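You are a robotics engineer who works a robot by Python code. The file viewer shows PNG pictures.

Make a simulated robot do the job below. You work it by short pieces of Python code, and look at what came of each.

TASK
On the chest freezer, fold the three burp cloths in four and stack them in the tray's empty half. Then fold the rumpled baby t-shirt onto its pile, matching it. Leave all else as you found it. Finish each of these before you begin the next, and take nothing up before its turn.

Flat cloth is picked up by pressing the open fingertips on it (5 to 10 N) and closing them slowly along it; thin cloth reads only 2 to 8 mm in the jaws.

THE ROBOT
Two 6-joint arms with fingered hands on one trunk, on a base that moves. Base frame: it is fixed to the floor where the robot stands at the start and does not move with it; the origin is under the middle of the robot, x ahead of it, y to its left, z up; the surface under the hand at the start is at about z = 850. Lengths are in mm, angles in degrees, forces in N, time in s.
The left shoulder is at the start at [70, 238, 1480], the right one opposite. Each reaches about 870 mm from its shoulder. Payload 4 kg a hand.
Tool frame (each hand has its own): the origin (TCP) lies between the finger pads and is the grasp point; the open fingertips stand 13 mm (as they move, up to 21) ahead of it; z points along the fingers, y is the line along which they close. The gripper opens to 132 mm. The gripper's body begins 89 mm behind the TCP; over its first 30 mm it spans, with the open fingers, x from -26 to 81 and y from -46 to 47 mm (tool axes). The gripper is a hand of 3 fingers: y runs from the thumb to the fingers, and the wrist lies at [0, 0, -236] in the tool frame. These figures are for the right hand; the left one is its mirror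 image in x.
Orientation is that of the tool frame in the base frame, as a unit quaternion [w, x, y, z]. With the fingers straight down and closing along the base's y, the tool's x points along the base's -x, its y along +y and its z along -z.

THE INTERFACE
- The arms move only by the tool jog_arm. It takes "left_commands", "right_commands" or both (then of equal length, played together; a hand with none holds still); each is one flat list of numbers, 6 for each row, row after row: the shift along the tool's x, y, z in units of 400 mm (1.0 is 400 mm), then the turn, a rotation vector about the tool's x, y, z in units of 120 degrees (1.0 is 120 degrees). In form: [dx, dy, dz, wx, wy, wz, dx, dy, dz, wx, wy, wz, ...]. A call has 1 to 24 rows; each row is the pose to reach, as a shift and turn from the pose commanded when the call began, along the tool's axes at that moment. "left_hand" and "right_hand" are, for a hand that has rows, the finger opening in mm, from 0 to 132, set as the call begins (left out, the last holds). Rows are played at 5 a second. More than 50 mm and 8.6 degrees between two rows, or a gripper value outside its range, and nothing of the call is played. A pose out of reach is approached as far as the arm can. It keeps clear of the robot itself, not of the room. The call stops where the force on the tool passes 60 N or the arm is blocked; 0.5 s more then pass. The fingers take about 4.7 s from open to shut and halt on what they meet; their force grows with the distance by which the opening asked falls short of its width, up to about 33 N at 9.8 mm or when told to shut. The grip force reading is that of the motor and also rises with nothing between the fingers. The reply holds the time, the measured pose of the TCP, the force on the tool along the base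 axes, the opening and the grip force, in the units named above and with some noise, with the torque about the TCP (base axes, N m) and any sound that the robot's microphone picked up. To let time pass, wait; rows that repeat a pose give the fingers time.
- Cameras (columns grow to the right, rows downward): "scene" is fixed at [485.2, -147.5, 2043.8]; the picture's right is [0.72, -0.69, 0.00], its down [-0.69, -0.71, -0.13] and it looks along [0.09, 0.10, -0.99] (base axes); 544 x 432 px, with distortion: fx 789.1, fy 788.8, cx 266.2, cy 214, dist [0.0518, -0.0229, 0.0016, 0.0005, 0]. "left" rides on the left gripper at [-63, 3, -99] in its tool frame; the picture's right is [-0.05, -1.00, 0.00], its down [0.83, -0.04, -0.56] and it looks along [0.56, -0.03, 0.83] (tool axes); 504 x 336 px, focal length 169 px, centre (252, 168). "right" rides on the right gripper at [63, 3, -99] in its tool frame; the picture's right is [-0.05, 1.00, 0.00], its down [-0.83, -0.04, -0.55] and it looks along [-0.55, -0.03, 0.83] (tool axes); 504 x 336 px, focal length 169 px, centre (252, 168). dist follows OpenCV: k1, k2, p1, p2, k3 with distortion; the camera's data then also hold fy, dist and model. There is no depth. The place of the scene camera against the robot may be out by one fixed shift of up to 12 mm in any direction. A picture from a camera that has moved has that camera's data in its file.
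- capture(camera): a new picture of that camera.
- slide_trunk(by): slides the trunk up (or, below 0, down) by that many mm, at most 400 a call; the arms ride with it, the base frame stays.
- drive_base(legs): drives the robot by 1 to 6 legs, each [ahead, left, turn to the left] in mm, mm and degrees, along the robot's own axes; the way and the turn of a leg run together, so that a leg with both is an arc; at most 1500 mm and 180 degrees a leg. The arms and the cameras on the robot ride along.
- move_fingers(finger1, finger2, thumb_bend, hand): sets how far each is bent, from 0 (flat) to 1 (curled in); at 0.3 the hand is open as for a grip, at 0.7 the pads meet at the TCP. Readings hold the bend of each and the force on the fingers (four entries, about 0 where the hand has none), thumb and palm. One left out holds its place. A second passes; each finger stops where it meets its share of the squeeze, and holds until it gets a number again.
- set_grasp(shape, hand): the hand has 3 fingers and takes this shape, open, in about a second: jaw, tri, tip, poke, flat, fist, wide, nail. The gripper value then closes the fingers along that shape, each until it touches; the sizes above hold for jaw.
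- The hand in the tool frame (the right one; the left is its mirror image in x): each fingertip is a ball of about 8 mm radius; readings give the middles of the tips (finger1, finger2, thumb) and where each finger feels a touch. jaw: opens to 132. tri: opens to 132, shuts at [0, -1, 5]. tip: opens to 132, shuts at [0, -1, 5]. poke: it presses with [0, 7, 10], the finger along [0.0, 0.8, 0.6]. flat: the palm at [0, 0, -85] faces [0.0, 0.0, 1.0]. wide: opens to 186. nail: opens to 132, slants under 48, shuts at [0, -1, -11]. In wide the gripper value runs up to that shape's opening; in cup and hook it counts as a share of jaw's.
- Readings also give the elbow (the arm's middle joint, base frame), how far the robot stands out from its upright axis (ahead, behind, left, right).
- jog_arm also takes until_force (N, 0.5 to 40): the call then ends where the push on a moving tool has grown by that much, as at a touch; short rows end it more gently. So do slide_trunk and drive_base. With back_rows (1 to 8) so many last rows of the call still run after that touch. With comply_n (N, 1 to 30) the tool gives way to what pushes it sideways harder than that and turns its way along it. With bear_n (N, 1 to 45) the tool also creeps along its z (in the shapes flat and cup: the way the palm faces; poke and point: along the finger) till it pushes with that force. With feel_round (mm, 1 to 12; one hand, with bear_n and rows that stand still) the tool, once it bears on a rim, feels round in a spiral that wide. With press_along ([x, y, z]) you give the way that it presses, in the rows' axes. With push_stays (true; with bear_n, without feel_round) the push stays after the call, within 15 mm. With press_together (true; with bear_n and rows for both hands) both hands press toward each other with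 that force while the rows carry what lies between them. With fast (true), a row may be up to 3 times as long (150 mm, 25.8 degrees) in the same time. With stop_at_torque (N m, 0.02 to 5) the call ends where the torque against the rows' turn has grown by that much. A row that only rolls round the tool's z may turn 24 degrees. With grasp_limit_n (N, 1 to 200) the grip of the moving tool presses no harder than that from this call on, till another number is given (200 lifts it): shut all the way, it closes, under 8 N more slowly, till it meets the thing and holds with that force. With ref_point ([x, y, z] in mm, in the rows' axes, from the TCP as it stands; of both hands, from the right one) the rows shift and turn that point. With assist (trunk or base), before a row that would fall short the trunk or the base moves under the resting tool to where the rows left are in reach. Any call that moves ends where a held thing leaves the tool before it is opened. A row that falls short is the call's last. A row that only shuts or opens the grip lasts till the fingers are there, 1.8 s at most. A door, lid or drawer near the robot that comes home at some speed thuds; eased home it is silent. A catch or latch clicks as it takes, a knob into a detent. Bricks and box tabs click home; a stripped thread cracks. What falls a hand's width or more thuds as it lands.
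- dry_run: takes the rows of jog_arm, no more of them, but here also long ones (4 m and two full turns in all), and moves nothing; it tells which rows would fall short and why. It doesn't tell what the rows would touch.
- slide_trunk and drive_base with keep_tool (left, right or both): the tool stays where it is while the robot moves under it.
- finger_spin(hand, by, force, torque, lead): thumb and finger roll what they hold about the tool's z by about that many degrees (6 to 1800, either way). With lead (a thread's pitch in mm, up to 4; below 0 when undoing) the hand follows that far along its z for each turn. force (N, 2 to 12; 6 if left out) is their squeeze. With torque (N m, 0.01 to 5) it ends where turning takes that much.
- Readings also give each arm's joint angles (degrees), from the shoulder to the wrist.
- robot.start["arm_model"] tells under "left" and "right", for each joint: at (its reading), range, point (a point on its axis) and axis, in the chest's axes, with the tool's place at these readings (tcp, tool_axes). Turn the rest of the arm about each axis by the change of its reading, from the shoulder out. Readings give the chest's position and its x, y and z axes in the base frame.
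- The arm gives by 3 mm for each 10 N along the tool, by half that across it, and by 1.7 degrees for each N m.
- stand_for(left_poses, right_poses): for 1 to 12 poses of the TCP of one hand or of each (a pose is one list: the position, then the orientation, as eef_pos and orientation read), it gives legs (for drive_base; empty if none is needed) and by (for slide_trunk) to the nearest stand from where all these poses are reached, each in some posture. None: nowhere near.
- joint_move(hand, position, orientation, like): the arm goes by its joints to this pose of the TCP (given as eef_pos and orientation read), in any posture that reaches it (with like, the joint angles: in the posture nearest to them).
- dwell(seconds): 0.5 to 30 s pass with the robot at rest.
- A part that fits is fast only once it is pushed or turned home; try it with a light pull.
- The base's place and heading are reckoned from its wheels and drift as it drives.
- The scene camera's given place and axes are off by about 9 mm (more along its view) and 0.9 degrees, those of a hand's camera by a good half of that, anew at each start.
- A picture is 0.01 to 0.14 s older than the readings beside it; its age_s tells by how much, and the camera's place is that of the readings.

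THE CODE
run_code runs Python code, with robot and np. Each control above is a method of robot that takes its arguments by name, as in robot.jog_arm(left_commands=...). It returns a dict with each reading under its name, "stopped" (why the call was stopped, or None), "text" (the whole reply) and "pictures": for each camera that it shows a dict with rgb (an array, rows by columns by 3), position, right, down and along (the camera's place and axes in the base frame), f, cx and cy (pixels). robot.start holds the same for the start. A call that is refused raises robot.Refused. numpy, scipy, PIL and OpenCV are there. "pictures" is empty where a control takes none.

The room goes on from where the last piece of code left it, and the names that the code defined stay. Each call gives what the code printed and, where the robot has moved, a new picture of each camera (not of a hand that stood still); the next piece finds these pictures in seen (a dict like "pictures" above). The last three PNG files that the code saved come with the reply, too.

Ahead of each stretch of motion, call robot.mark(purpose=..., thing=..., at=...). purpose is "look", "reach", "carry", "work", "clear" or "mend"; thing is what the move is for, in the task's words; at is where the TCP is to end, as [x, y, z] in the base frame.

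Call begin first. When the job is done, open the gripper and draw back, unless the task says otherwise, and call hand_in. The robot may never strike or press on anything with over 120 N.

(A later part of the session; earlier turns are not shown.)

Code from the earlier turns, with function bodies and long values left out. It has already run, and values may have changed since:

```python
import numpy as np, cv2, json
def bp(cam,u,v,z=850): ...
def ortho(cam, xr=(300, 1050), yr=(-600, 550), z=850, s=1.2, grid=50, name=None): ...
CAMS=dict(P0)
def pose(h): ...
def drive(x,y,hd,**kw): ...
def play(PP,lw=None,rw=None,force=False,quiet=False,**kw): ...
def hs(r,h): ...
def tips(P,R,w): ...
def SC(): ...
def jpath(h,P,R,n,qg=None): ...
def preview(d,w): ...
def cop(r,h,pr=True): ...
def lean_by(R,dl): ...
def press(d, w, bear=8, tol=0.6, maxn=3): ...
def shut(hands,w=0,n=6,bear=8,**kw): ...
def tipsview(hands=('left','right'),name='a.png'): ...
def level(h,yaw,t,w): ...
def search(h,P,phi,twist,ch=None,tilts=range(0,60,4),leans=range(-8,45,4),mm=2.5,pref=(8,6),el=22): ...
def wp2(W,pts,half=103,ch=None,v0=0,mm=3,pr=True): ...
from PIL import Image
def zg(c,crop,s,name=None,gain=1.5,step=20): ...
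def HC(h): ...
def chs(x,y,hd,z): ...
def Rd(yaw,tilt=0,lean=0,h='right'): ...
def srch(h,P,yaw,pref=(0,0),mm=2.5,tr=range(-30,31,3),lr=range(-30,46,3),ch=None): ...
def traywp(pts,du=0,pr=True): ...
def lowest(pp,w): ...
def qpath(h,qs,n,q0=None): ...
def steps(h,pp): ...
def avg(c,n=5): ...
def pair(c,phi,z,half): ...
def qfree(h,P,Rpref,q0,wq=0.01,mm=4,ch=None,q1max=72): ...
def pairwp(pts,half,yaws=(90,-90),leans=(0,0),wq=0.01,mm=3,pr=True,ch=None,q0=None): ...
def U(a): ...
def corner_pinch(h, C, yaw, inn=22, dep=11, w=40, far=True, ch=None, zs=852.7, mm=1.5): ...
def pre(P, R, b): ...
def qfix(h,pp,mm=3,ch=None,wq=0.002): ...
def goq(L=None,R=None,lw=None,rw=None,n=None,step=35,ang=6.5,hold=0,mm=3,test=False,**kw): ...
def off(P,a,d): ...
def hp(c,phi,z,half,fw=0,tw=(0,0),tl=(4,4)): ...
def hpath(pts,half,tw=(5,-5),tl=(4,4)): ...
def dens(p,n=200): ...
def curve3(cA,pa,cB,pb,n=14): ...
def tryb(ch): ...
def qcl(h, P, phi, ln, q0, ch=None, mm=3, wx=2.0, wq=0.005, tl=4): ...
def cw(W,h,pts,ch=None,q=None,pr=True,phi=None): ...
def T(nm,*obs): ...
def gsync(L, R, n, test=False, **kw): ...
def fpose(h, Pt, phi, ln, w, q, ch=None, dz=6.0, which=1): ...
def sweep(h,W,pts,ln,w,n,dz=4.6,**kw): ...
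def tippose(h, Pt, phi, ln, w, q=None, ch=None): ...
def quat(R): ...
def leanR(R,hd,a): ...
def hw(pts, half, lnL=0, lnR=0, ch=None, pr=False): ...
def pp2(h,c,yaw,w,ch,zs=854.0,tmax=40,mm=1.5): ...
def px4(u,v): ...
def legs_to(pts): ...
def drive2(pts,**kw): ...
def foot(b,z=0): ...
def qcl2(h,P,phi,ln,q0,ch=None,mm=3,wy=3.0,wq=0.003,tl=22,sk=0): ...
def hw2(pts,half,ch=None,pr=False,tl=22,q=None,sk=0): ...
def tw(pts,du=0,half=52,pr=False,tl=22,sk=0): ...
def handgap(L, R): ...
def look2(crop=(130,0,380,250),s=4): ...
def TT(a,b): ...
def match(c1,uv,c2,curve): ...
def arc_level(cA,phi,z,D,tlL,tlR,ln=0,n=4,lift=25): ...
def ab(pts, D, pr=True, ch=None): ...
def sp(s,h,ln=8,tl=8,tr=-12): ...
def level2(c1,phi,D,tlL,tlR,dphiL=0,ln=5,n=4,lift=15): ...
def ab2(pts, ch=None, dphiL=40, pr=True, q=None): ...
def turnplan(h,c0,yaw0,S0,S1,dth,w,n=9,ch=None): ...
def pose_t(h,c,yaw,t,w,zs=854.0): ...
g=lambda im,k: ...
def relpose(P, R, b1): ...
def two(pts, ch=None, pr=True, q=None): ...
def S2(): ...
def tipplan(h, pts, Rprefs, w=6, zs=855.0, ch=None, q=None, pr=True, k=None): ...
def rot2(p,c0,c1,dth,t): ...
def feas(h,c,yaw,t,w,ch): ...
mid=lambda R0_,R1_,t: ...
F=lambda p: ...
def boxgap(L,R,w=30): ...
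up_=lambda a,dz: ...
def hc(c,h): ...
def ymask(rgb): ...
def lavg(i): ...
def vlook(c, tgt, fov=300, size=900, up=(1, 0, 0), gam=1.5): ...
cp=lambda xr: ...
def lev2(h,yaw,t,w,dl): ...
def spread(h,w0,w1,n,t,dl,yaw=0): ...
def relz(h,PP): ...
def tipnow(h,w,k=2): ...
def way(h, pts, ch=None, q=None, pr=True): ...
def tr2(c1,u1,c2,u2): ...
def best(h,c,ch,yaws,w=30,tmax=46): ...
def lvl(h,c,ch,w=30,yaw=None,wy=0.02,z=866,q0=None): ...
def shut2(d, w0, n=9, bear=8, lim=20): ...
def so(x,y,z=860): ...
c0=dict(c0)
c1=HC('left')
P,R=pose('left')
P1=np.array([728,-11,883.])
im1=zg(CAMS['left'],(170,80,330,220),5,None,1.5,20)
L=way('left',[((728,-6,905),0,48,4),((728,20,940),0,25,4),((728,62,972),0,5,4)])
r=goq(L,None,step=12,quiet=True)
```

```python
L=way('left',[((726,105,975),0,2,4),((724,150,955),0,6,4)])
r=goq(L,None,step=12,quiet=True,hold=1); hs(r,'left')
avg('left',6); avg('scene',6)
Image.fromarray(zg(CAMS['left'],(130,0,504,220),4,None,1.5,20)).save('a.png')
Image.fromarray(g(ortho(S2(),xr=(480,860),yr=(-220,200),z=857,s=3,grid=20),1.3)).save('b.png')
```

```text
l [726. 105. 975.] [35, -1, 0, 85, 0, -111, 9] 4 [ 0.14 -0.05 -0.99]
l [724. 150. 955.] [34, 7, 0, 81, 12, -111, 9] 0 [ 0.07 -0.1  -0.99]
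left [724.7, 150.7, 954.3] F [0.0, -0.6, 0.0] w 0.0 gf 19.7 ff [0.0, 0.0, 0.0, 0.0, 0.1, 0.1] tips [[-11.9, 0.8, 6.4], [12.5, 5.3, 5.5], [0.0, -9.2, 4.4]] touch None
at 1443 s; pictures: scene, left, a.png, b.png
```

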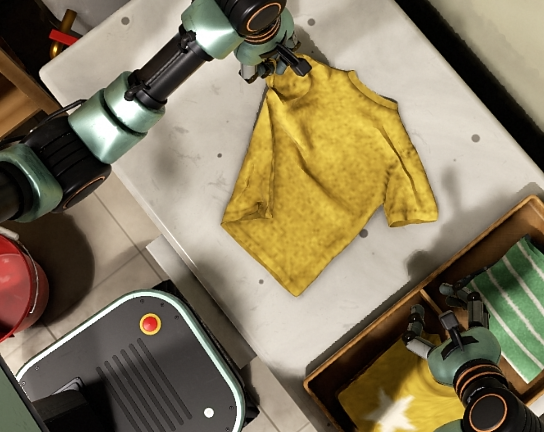

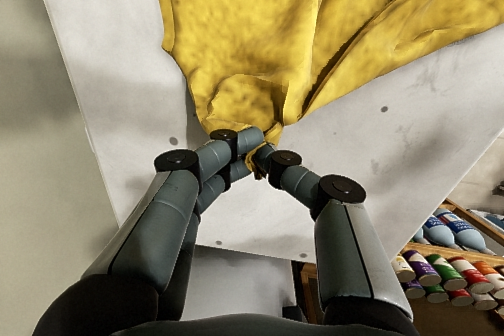

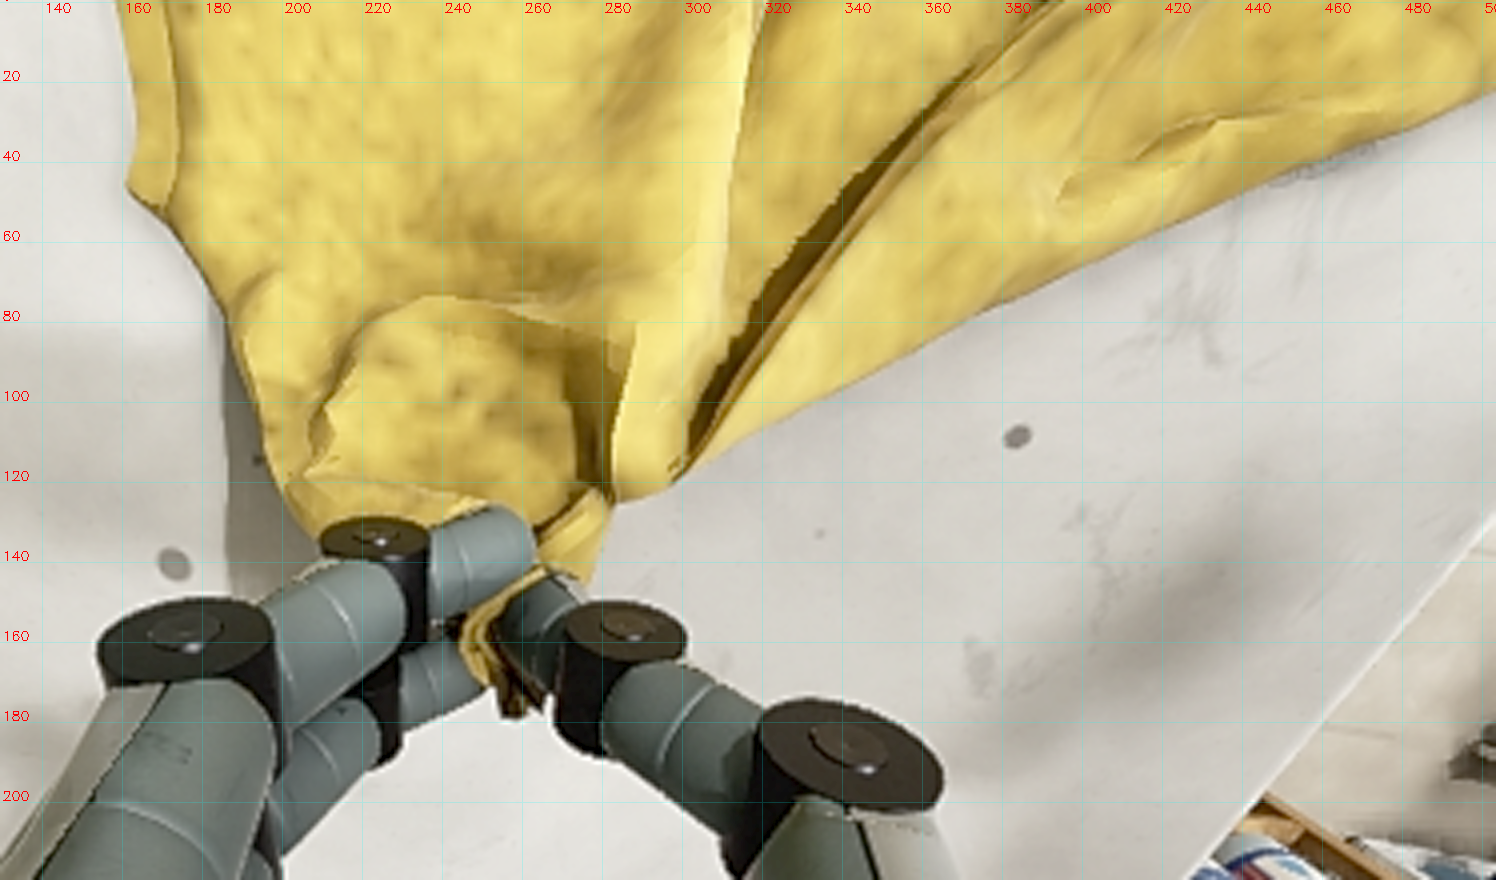

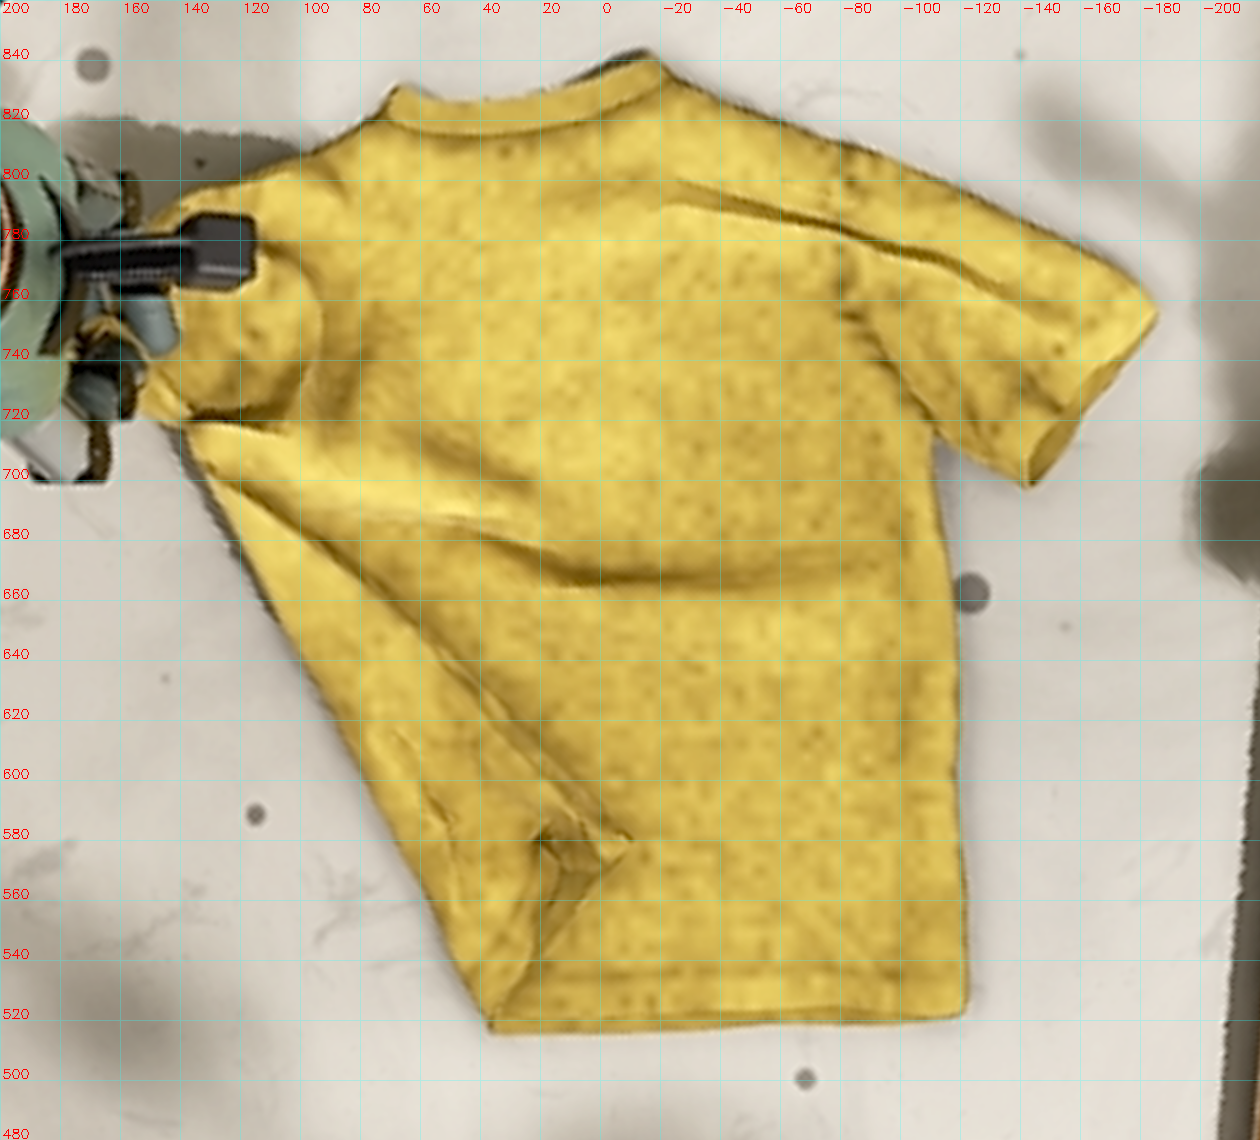

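```python
L=way('left',[((718,105,962),4,-4,6),((708,65,935),4,-6,6),((702,38,900),4,-8,6)])
robot.mark(purpose='work',thing='baby t-shirt: fold its left sleeve over the back',at=[700.,25.,878.])
r=goq(L,None,step=11,quiet=True,hold=1)
avg('left',6); avg('scene',6); avg('right',6)
Image.fromarray(zg(CAMS['left'],(60,0,504,260),3.6,None,1.5,20)).save('a.png')
Image.fromarray(g(ortho(S2(),xr=(480,860),yr=(-220,200),z=857,s=3,grid=20),1.3)).save('b.png')
```

```text
l [718. 105. 962.] [34, -5, 0, 83, -10, -111, 11] 1 [ 0.12  0.07 -0.99]
l [708.  65. 935.] [35, -10, 0, 76, -13, -109, 14] 4 [ 0.06  0.07 -1.  ]
l [702.  38. 900.] [38, -11, 0, 65, -10, -106, 18] 10 [-0.04  0.03 -1.  ]
at 1446 s; pictures: scene, left, a.png, b.png
```

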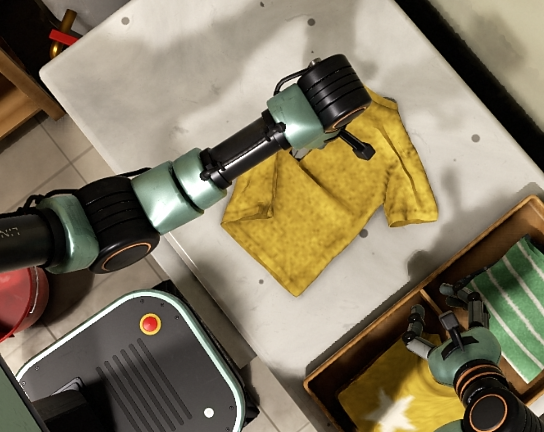

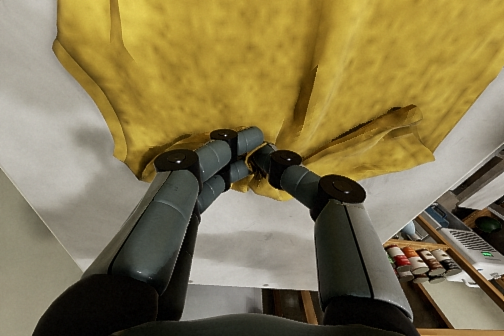

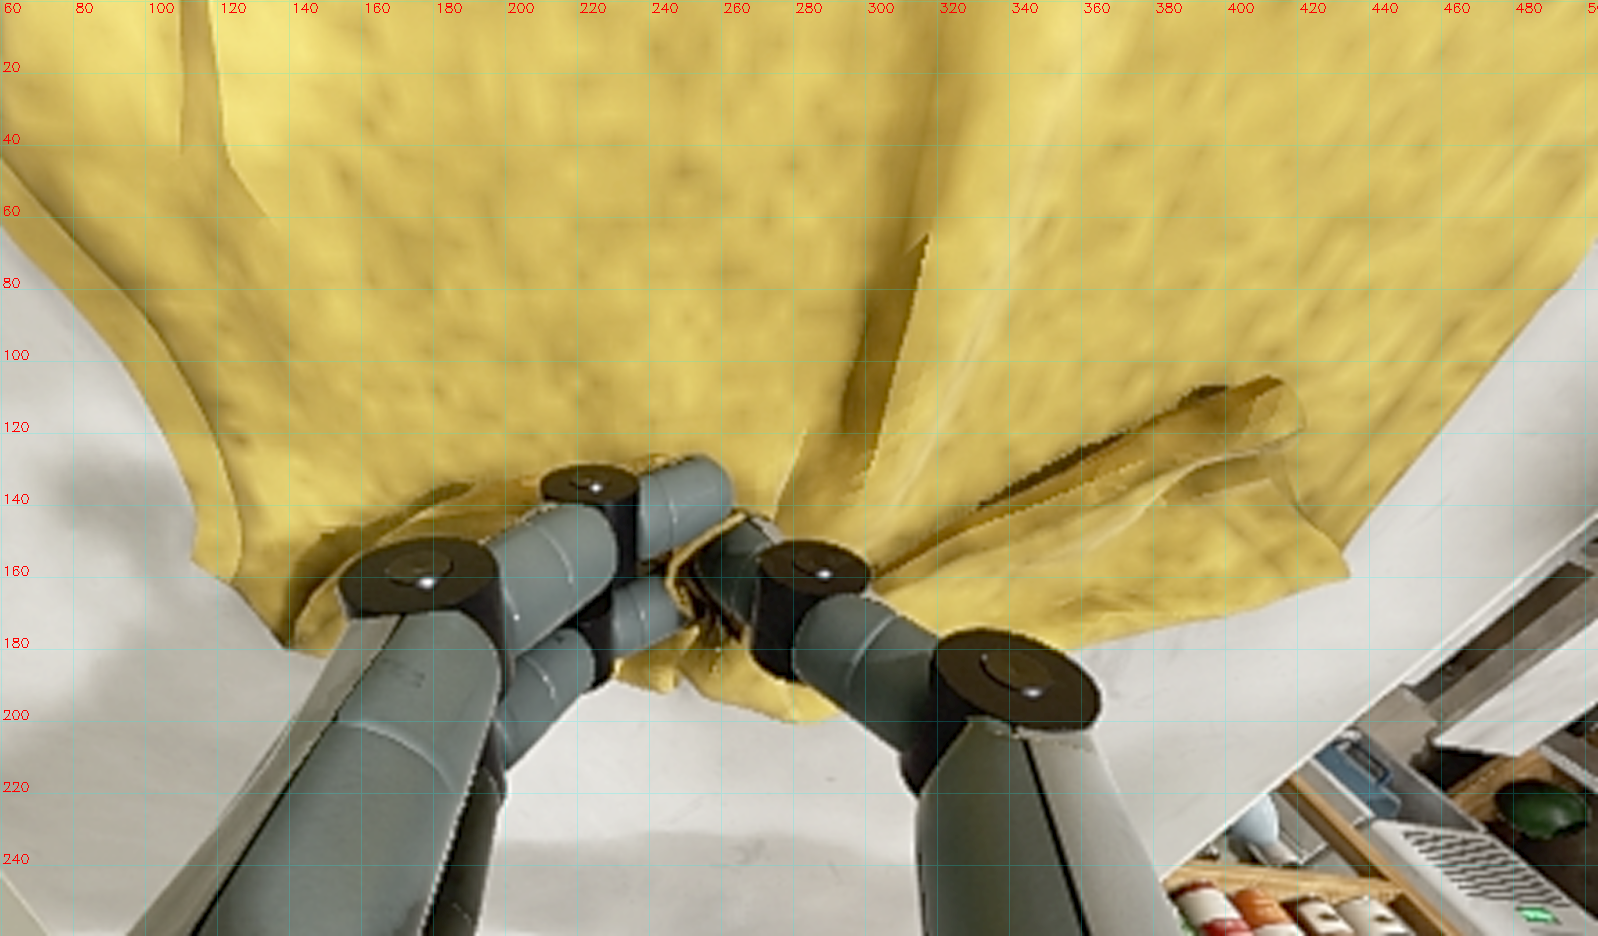

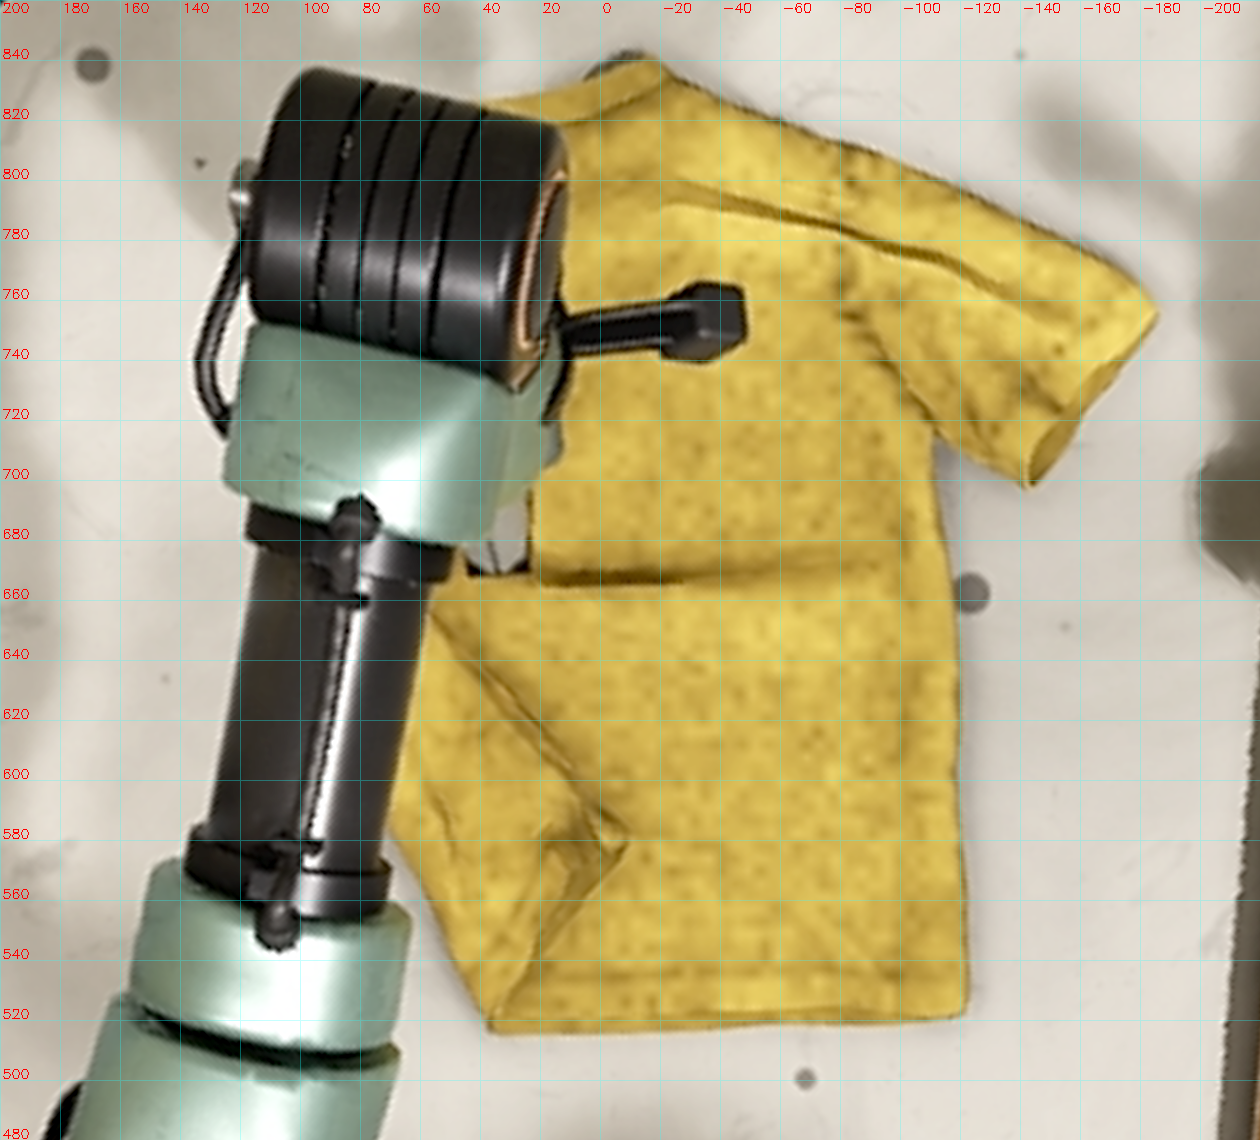

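```python
Image.fromarray(np.hstack([g(ortho(HC('left'),xr=(500,860),yr=(-60,170),z=860,s=3.4,grid=20),1.5),g(ortho(HC('right'),xr=(500,860),yr=(-60,170),z=860,s=3.4,grid=20),1.6)])).save('a.png')
for u in ((140,180),(280,200),(350,181),(434,160),(113,155),(414,104)): print(u,bp(HC('left'),*u,z=860).round())
```

```text
(140, 180) [810. 103. 860.]
(280, 200) [657. 121. 860.]
(350, 181) [585.  84. 860.]
(434, 160) [508.  47. 860.]
(113, 155) [827.  74. 860.]
(414, 104) [570.  -3. 860.]
at 1446 s; pictures: a.png
```

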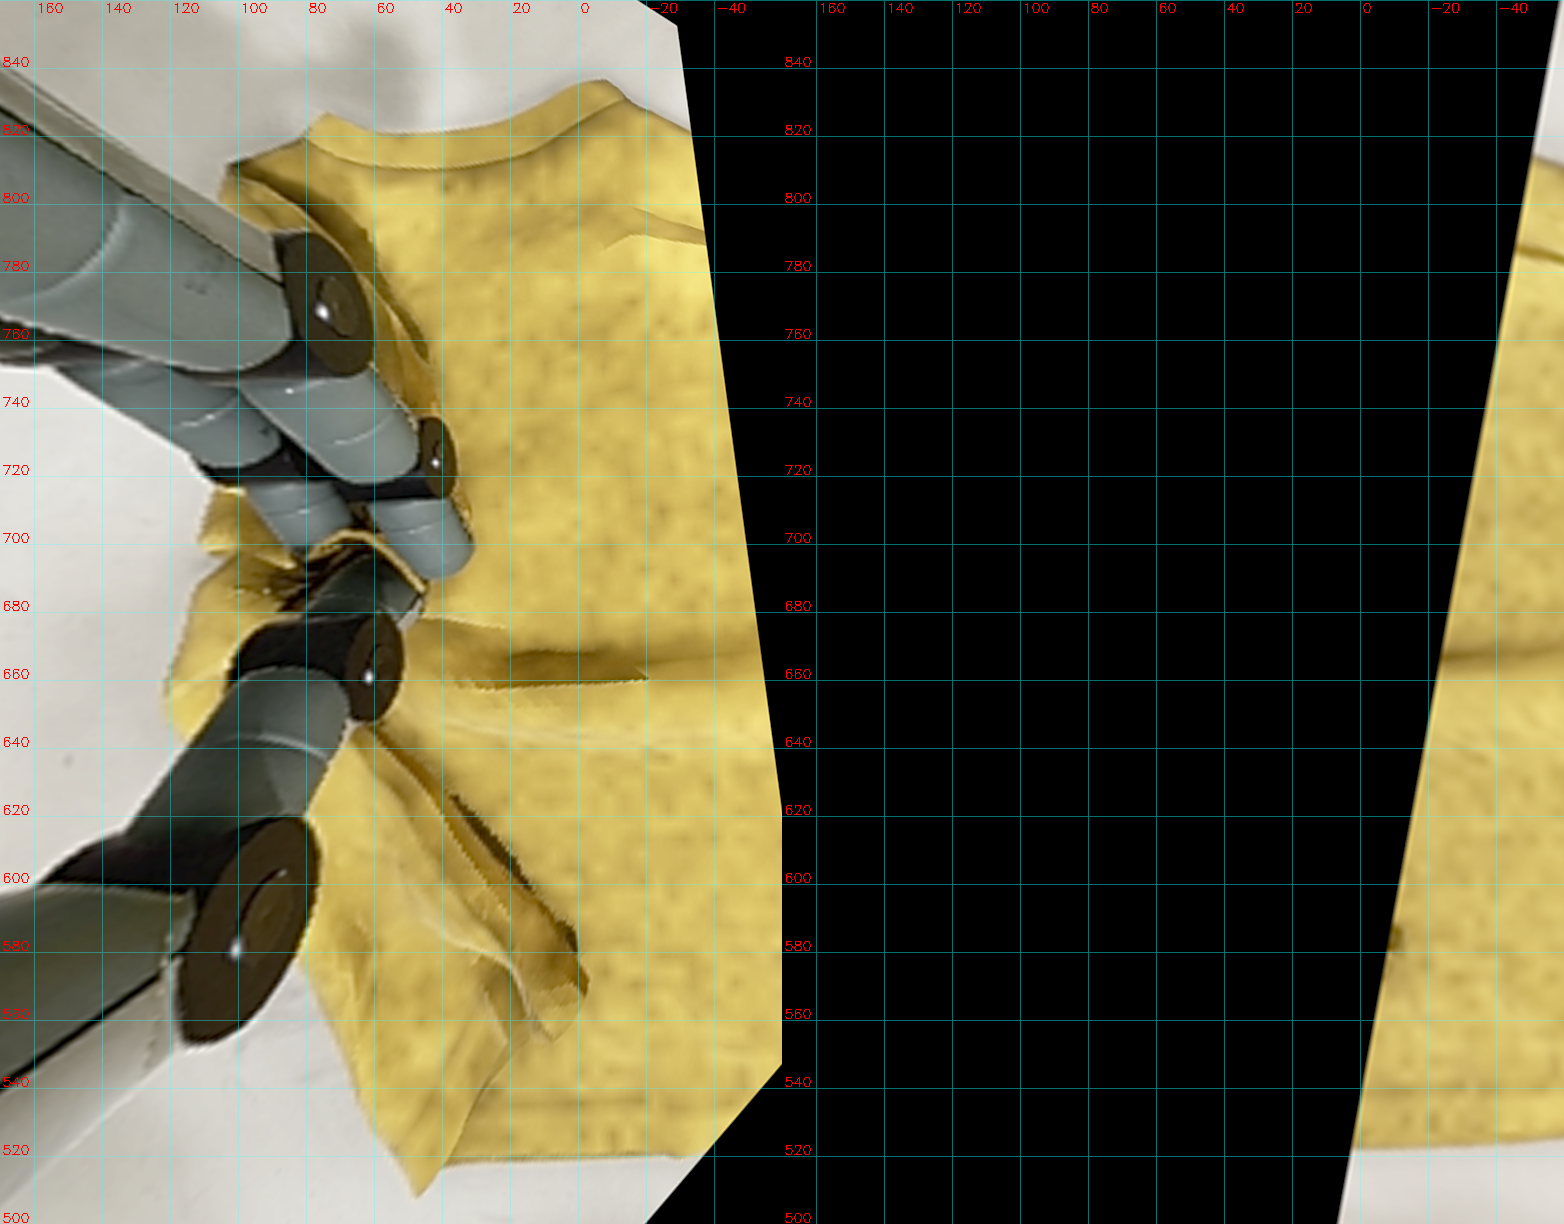

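```python
ch1=chs(96,-24,3,1325)
Lw=way('left',[((712,62,938),4,14,8)],ch=ch1)
way('left',[((700,25,878),4,0,6)],ch=ch1)
for yw in (-30,-10):
  way('right',[((568,4,870),yw,40,10),((535,50,900),yw/2,50,10),((520,40,872),0,50,10)],ch=ch1)
robot.mark(purpose='mend',thing='baby t-shirt: re-lay its left hem corner',at=[568.,4.,870.])
r=goq(Lw,None,step=12,quiet=True)
r=drive(96,-24,3,keep_tool='left')
R=way('right',[((590,-70,945),-15,40,10),((560,-25,905),-25,42,10)])
r=goq(None,R,rw=24,step=22,quiet=True)
avg('right',6); avg('left',6); avg('scene',6)
Image.fromarray(np.hstack([zg(CAMS['right'],(170,50,330,190),6,None,1.7,10),zg(CAMS['left'],(300,60,460,200),6,None,1.5,10)])).save('a.png')
Image.fromarray(np.hstack([g(ortho(c,xr=(500,660),yr=(-40,110),z=864,s=6,grid=10),1.6) for c in (HC('right'),S2())])).save('b.png')
```

```text
l [712.  62. 938.] [42, -12, 0, 61, 11, -100, 9] 9 [ 0.04 -0.35 -0.94]
l [700.  25. 878.] [54, -15, 0, 28, 8, -89, 12] 22 [-0.14 -0.27 -0.95]
r [568.   4. 870.] [-1, -6, 0, 90, 57, -76, 10] 32 [ 0.2   0.87 -0.45]
r [535.  48. 900.] [7, -6, 0, 69, 83, -86, -17] 44 [-0.04  1.   -0.03]
r [520.  39. 872.] [3, -6, 0, 74, 75, -85, -20] 31 [-0.03  0.98 -0.17]
r [568.   4. 870.] [3, -6, 0, 88, 54, -81, 0] 23 [ 0.11  0.87 -0.49]
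r [535.  48. 900.] [8, -6, 0, 67, 82, -88, -21] 40 [-0.06  1.   -0.03]
r [520.  39. 872.] [3, -6, 0, 74, 75, -85, -20] 31 [-0.03  0.98 -0.17]
t 1449.9 stopped None
  left [713.4, 60.6, 938.0] F [0.0, 0.0, 0.5] w 0.0 gf 20.3 q [41.8, -11.9, 0.0, 62.2, 11.2, -100.7, 9.2]
  right [681.5, -138.2, 960.0] F [0.5, 0.6, -0.9] w 29.8 gf 0.0 q [23.7, 6.6, 0.0, 90.9, 41.8, -97.8, 14.7]
[94.0, -24.0, 2.9] [101.6, -25.4, 1325.0]
r [590. -70. 945.] [3, -6, 0, 112, 32, -93, 21] 3 [ 0.27  0.63 -0.73]
r [560. -25. 905.] [-4, -6, 0, 105, 48, -80, 16] 20 [ 0.25  0.8  -0.54]
at 1452 s; pictures: scene, right, left, a.png, b.png
```

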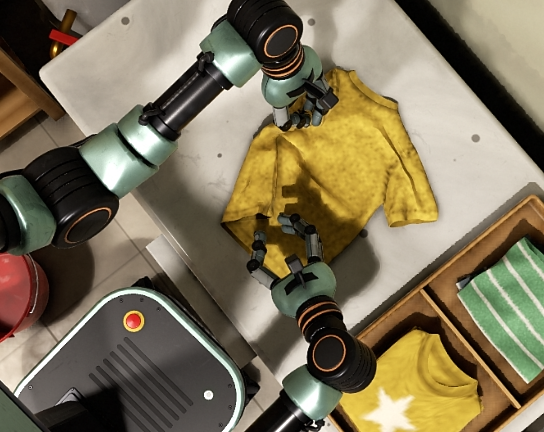

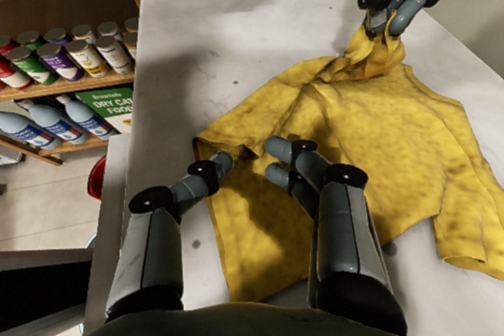

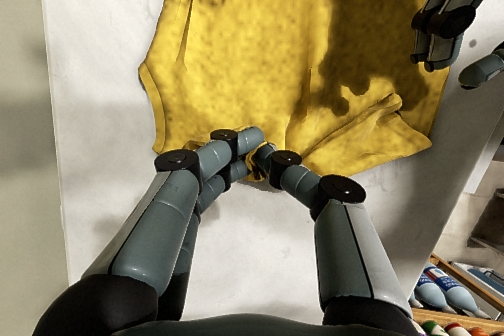

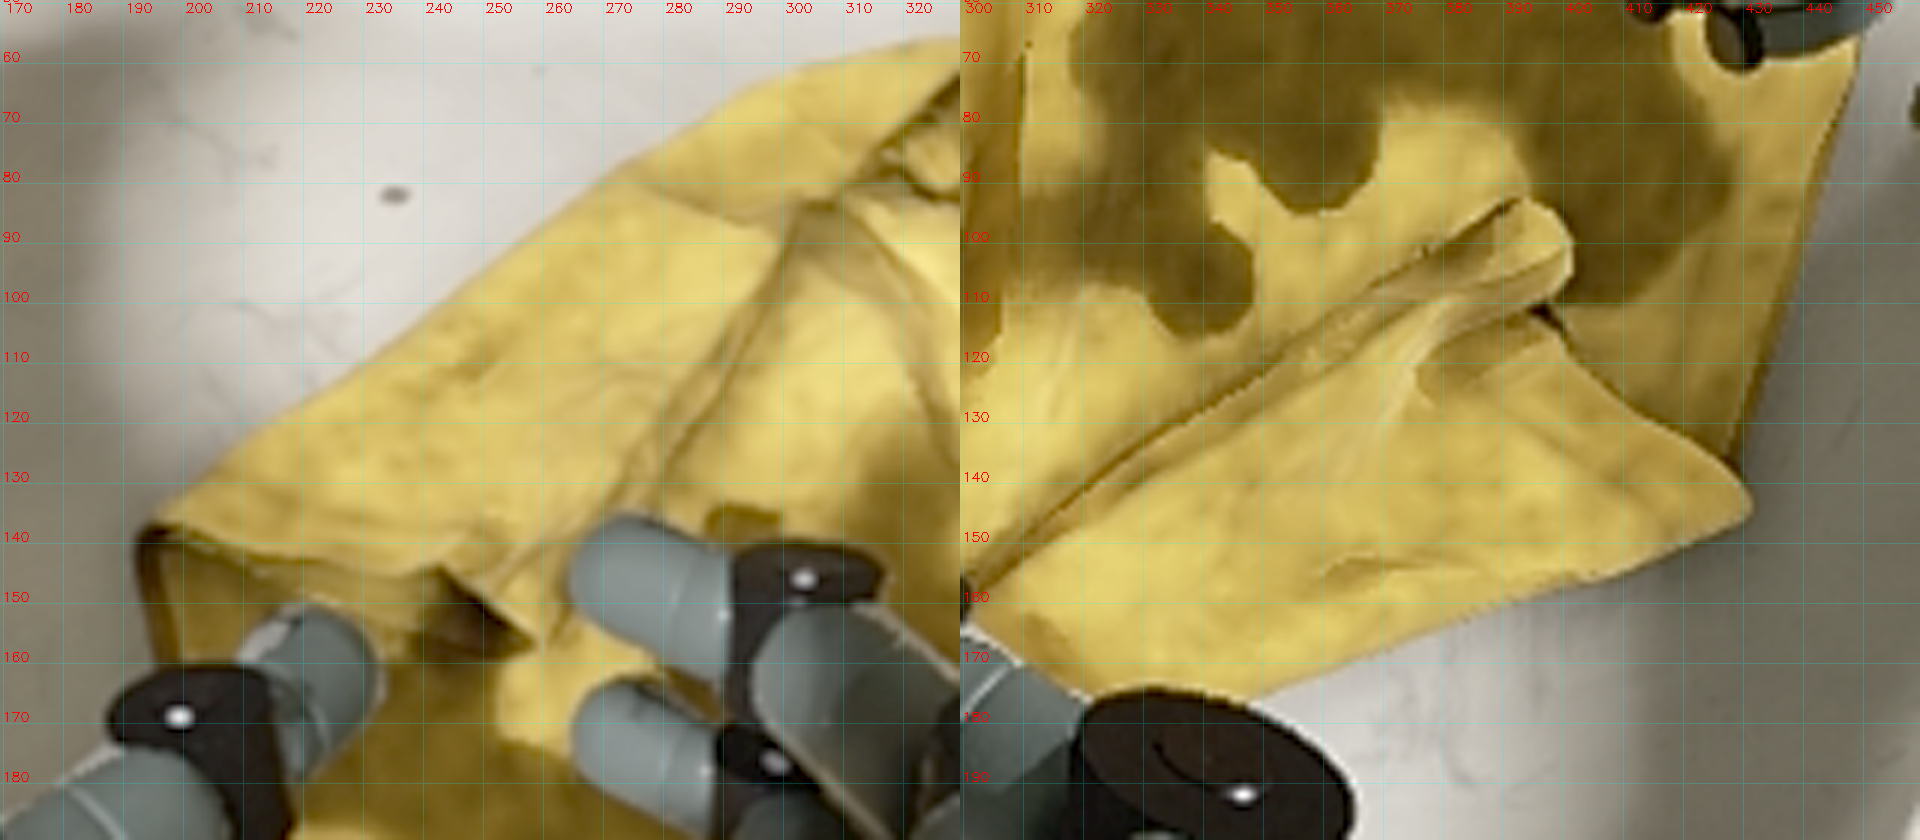

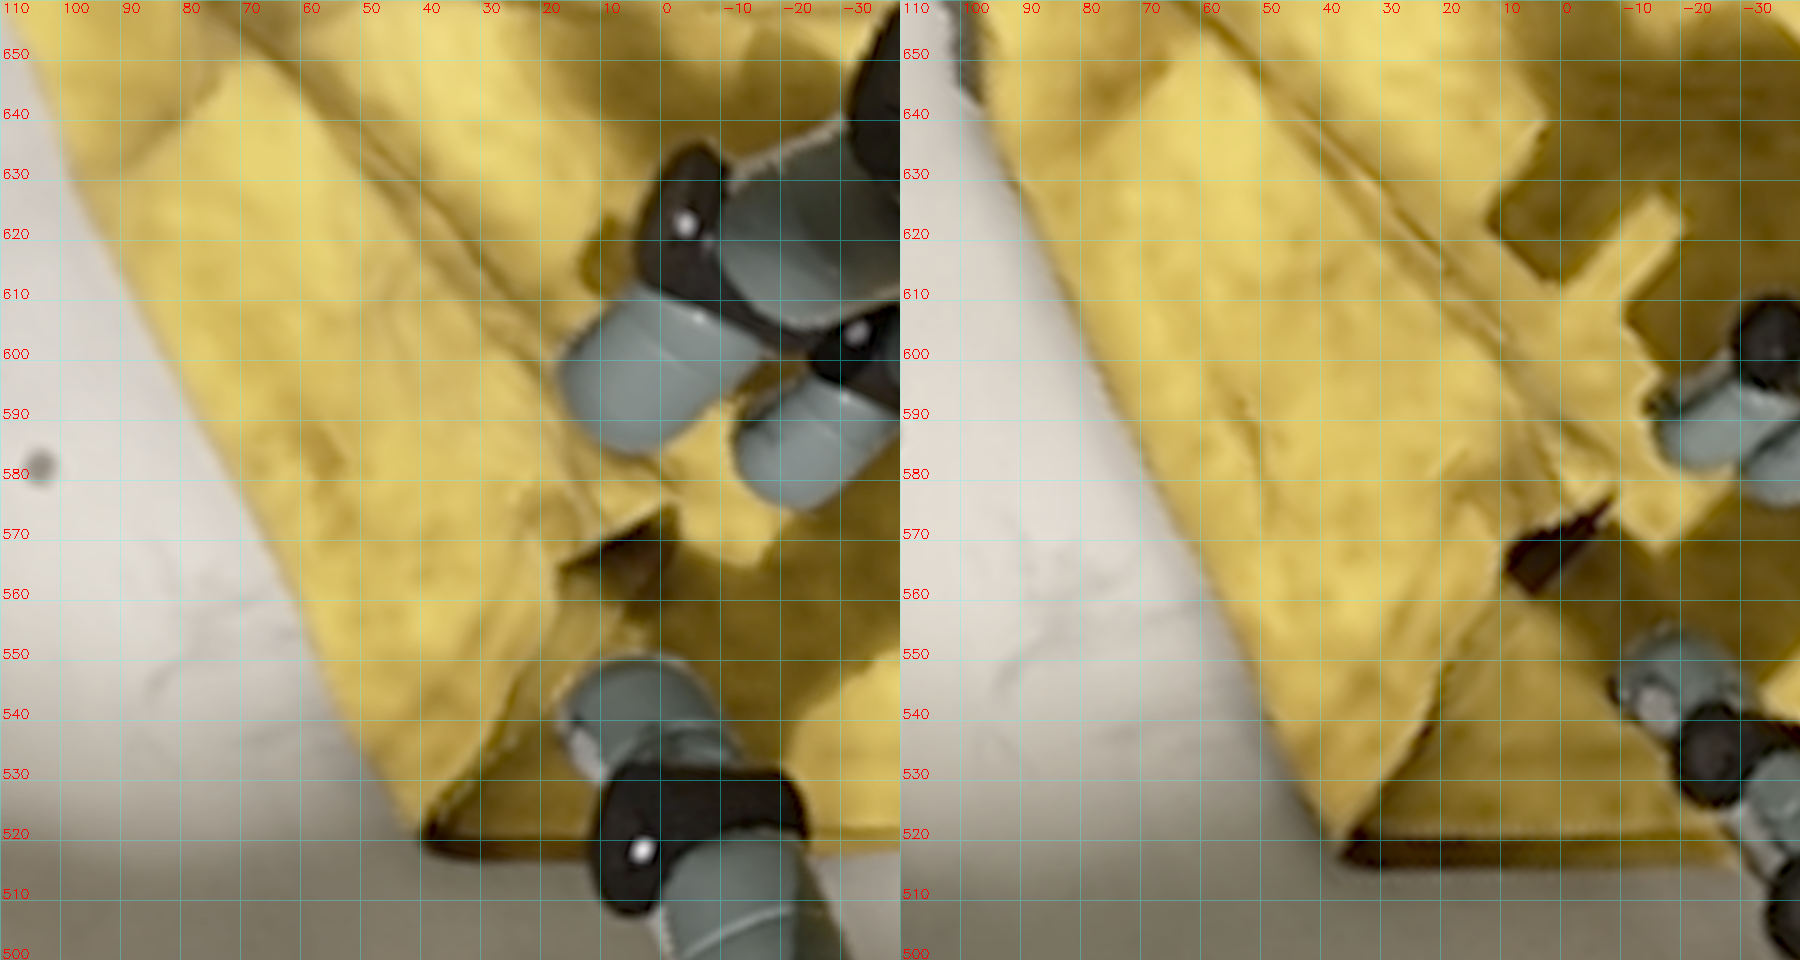

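```python
cr,cl=HC('right'),HC('left')
print(tr2(cr,(243,144),cl,(400,102)),tr2(cr,(243,144),cl,(396,111)),tr2(cr,(258,157),cl,(393,93)),tr2(cr,(243,144),S2(),so(564,10,864)),tr2(cr,(258,157),S2(),so(577,-9,864)),tr2(cr,(193,137),cl,(431,144)))
ch1=chs(98,-26,15,1325)
Lw=way('left',[((712,98,935),4,30,8)],ch=ch1)
way('right',[((568,8,870),-25,35,10),((535,55,900),-10,50,10),((522,42,872),0,50,10)],ch=ch1)
r=goq(Lw,None,step=12,quiet=True)
r=drive(98,-26,15,keep_tool='both')
R=way('right',[((563,-12,892),-22,36,10)])
r=goq(None,R,step=10,quiet=True)
avg('right',6); avg('scene',6)
Image.fromarray(zg(CAMS['right'],(170,70,330,200),7,None,1.7,10)).save('a.png')
Image.fromarray(np.hstack([g(ortho(c,xr=(500,660),yr=(-40,110),z=866,s=6,grid=10),1.6) for c in (HC('right'),S2())])).save('b.png')
```

```text
(array([566.,   7., 874.]), np.float64(8.1)) (array([566.,  13., 868.]), np.float64(2.4)) (array([575.,  -4., 868.]), np.float64(0.9)) (array([563.,   8., 878.]), np.float64(0.8)) (array([574., -10., 880.]), np.float64(3.7)) (array([518.,  42., 865.]), np.float64(3.9))
l [712.  98. 935.] [51, -14, 0, 39, 26, -89, -4] 6 [ 0.08 -0.56 -0.82]
r [568.   8. 870.] [-10, -6, 0, 112, 28, -76, 30] 11 [ 0.28  0.62 -0.73]
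r [535.  55. 900.] [-11, -6, 0, 111, 46, -76, 13] 8 [ 0.15  0.82 -0.55]
r [522.  42. 872.] [-12, -6, 0, 109, 41, -79, 7] 0 [ 0.11  0.77 -0.63]
t 1455.9 stopped None
  left [712.6, 96.3, 934.7] F [0.2, -0.1, 0.5] w 0.0 gf 20.2 q [49.8, -14.2, 0.0, 41.7, 25.3, -90.0, -3.3]
  right [559.8, -26.5, 904.3] F [0.2, 1.0, -0.1] w 22.4 gf 0.1 q [-14.8, 12.2, 0.0, 114.0, 59.4, -65.0, 27.3]
[103.0, -27.8, 14.6] [104.6, -27.0, 1325.0]
r [563. -12. 892.] [-11, -6, 0, 118, 25, -80, 30] 7 [ 0.3   0.59 -0.75]
at 1457 s; pictures: scene, right, left, a.png, b.png
```

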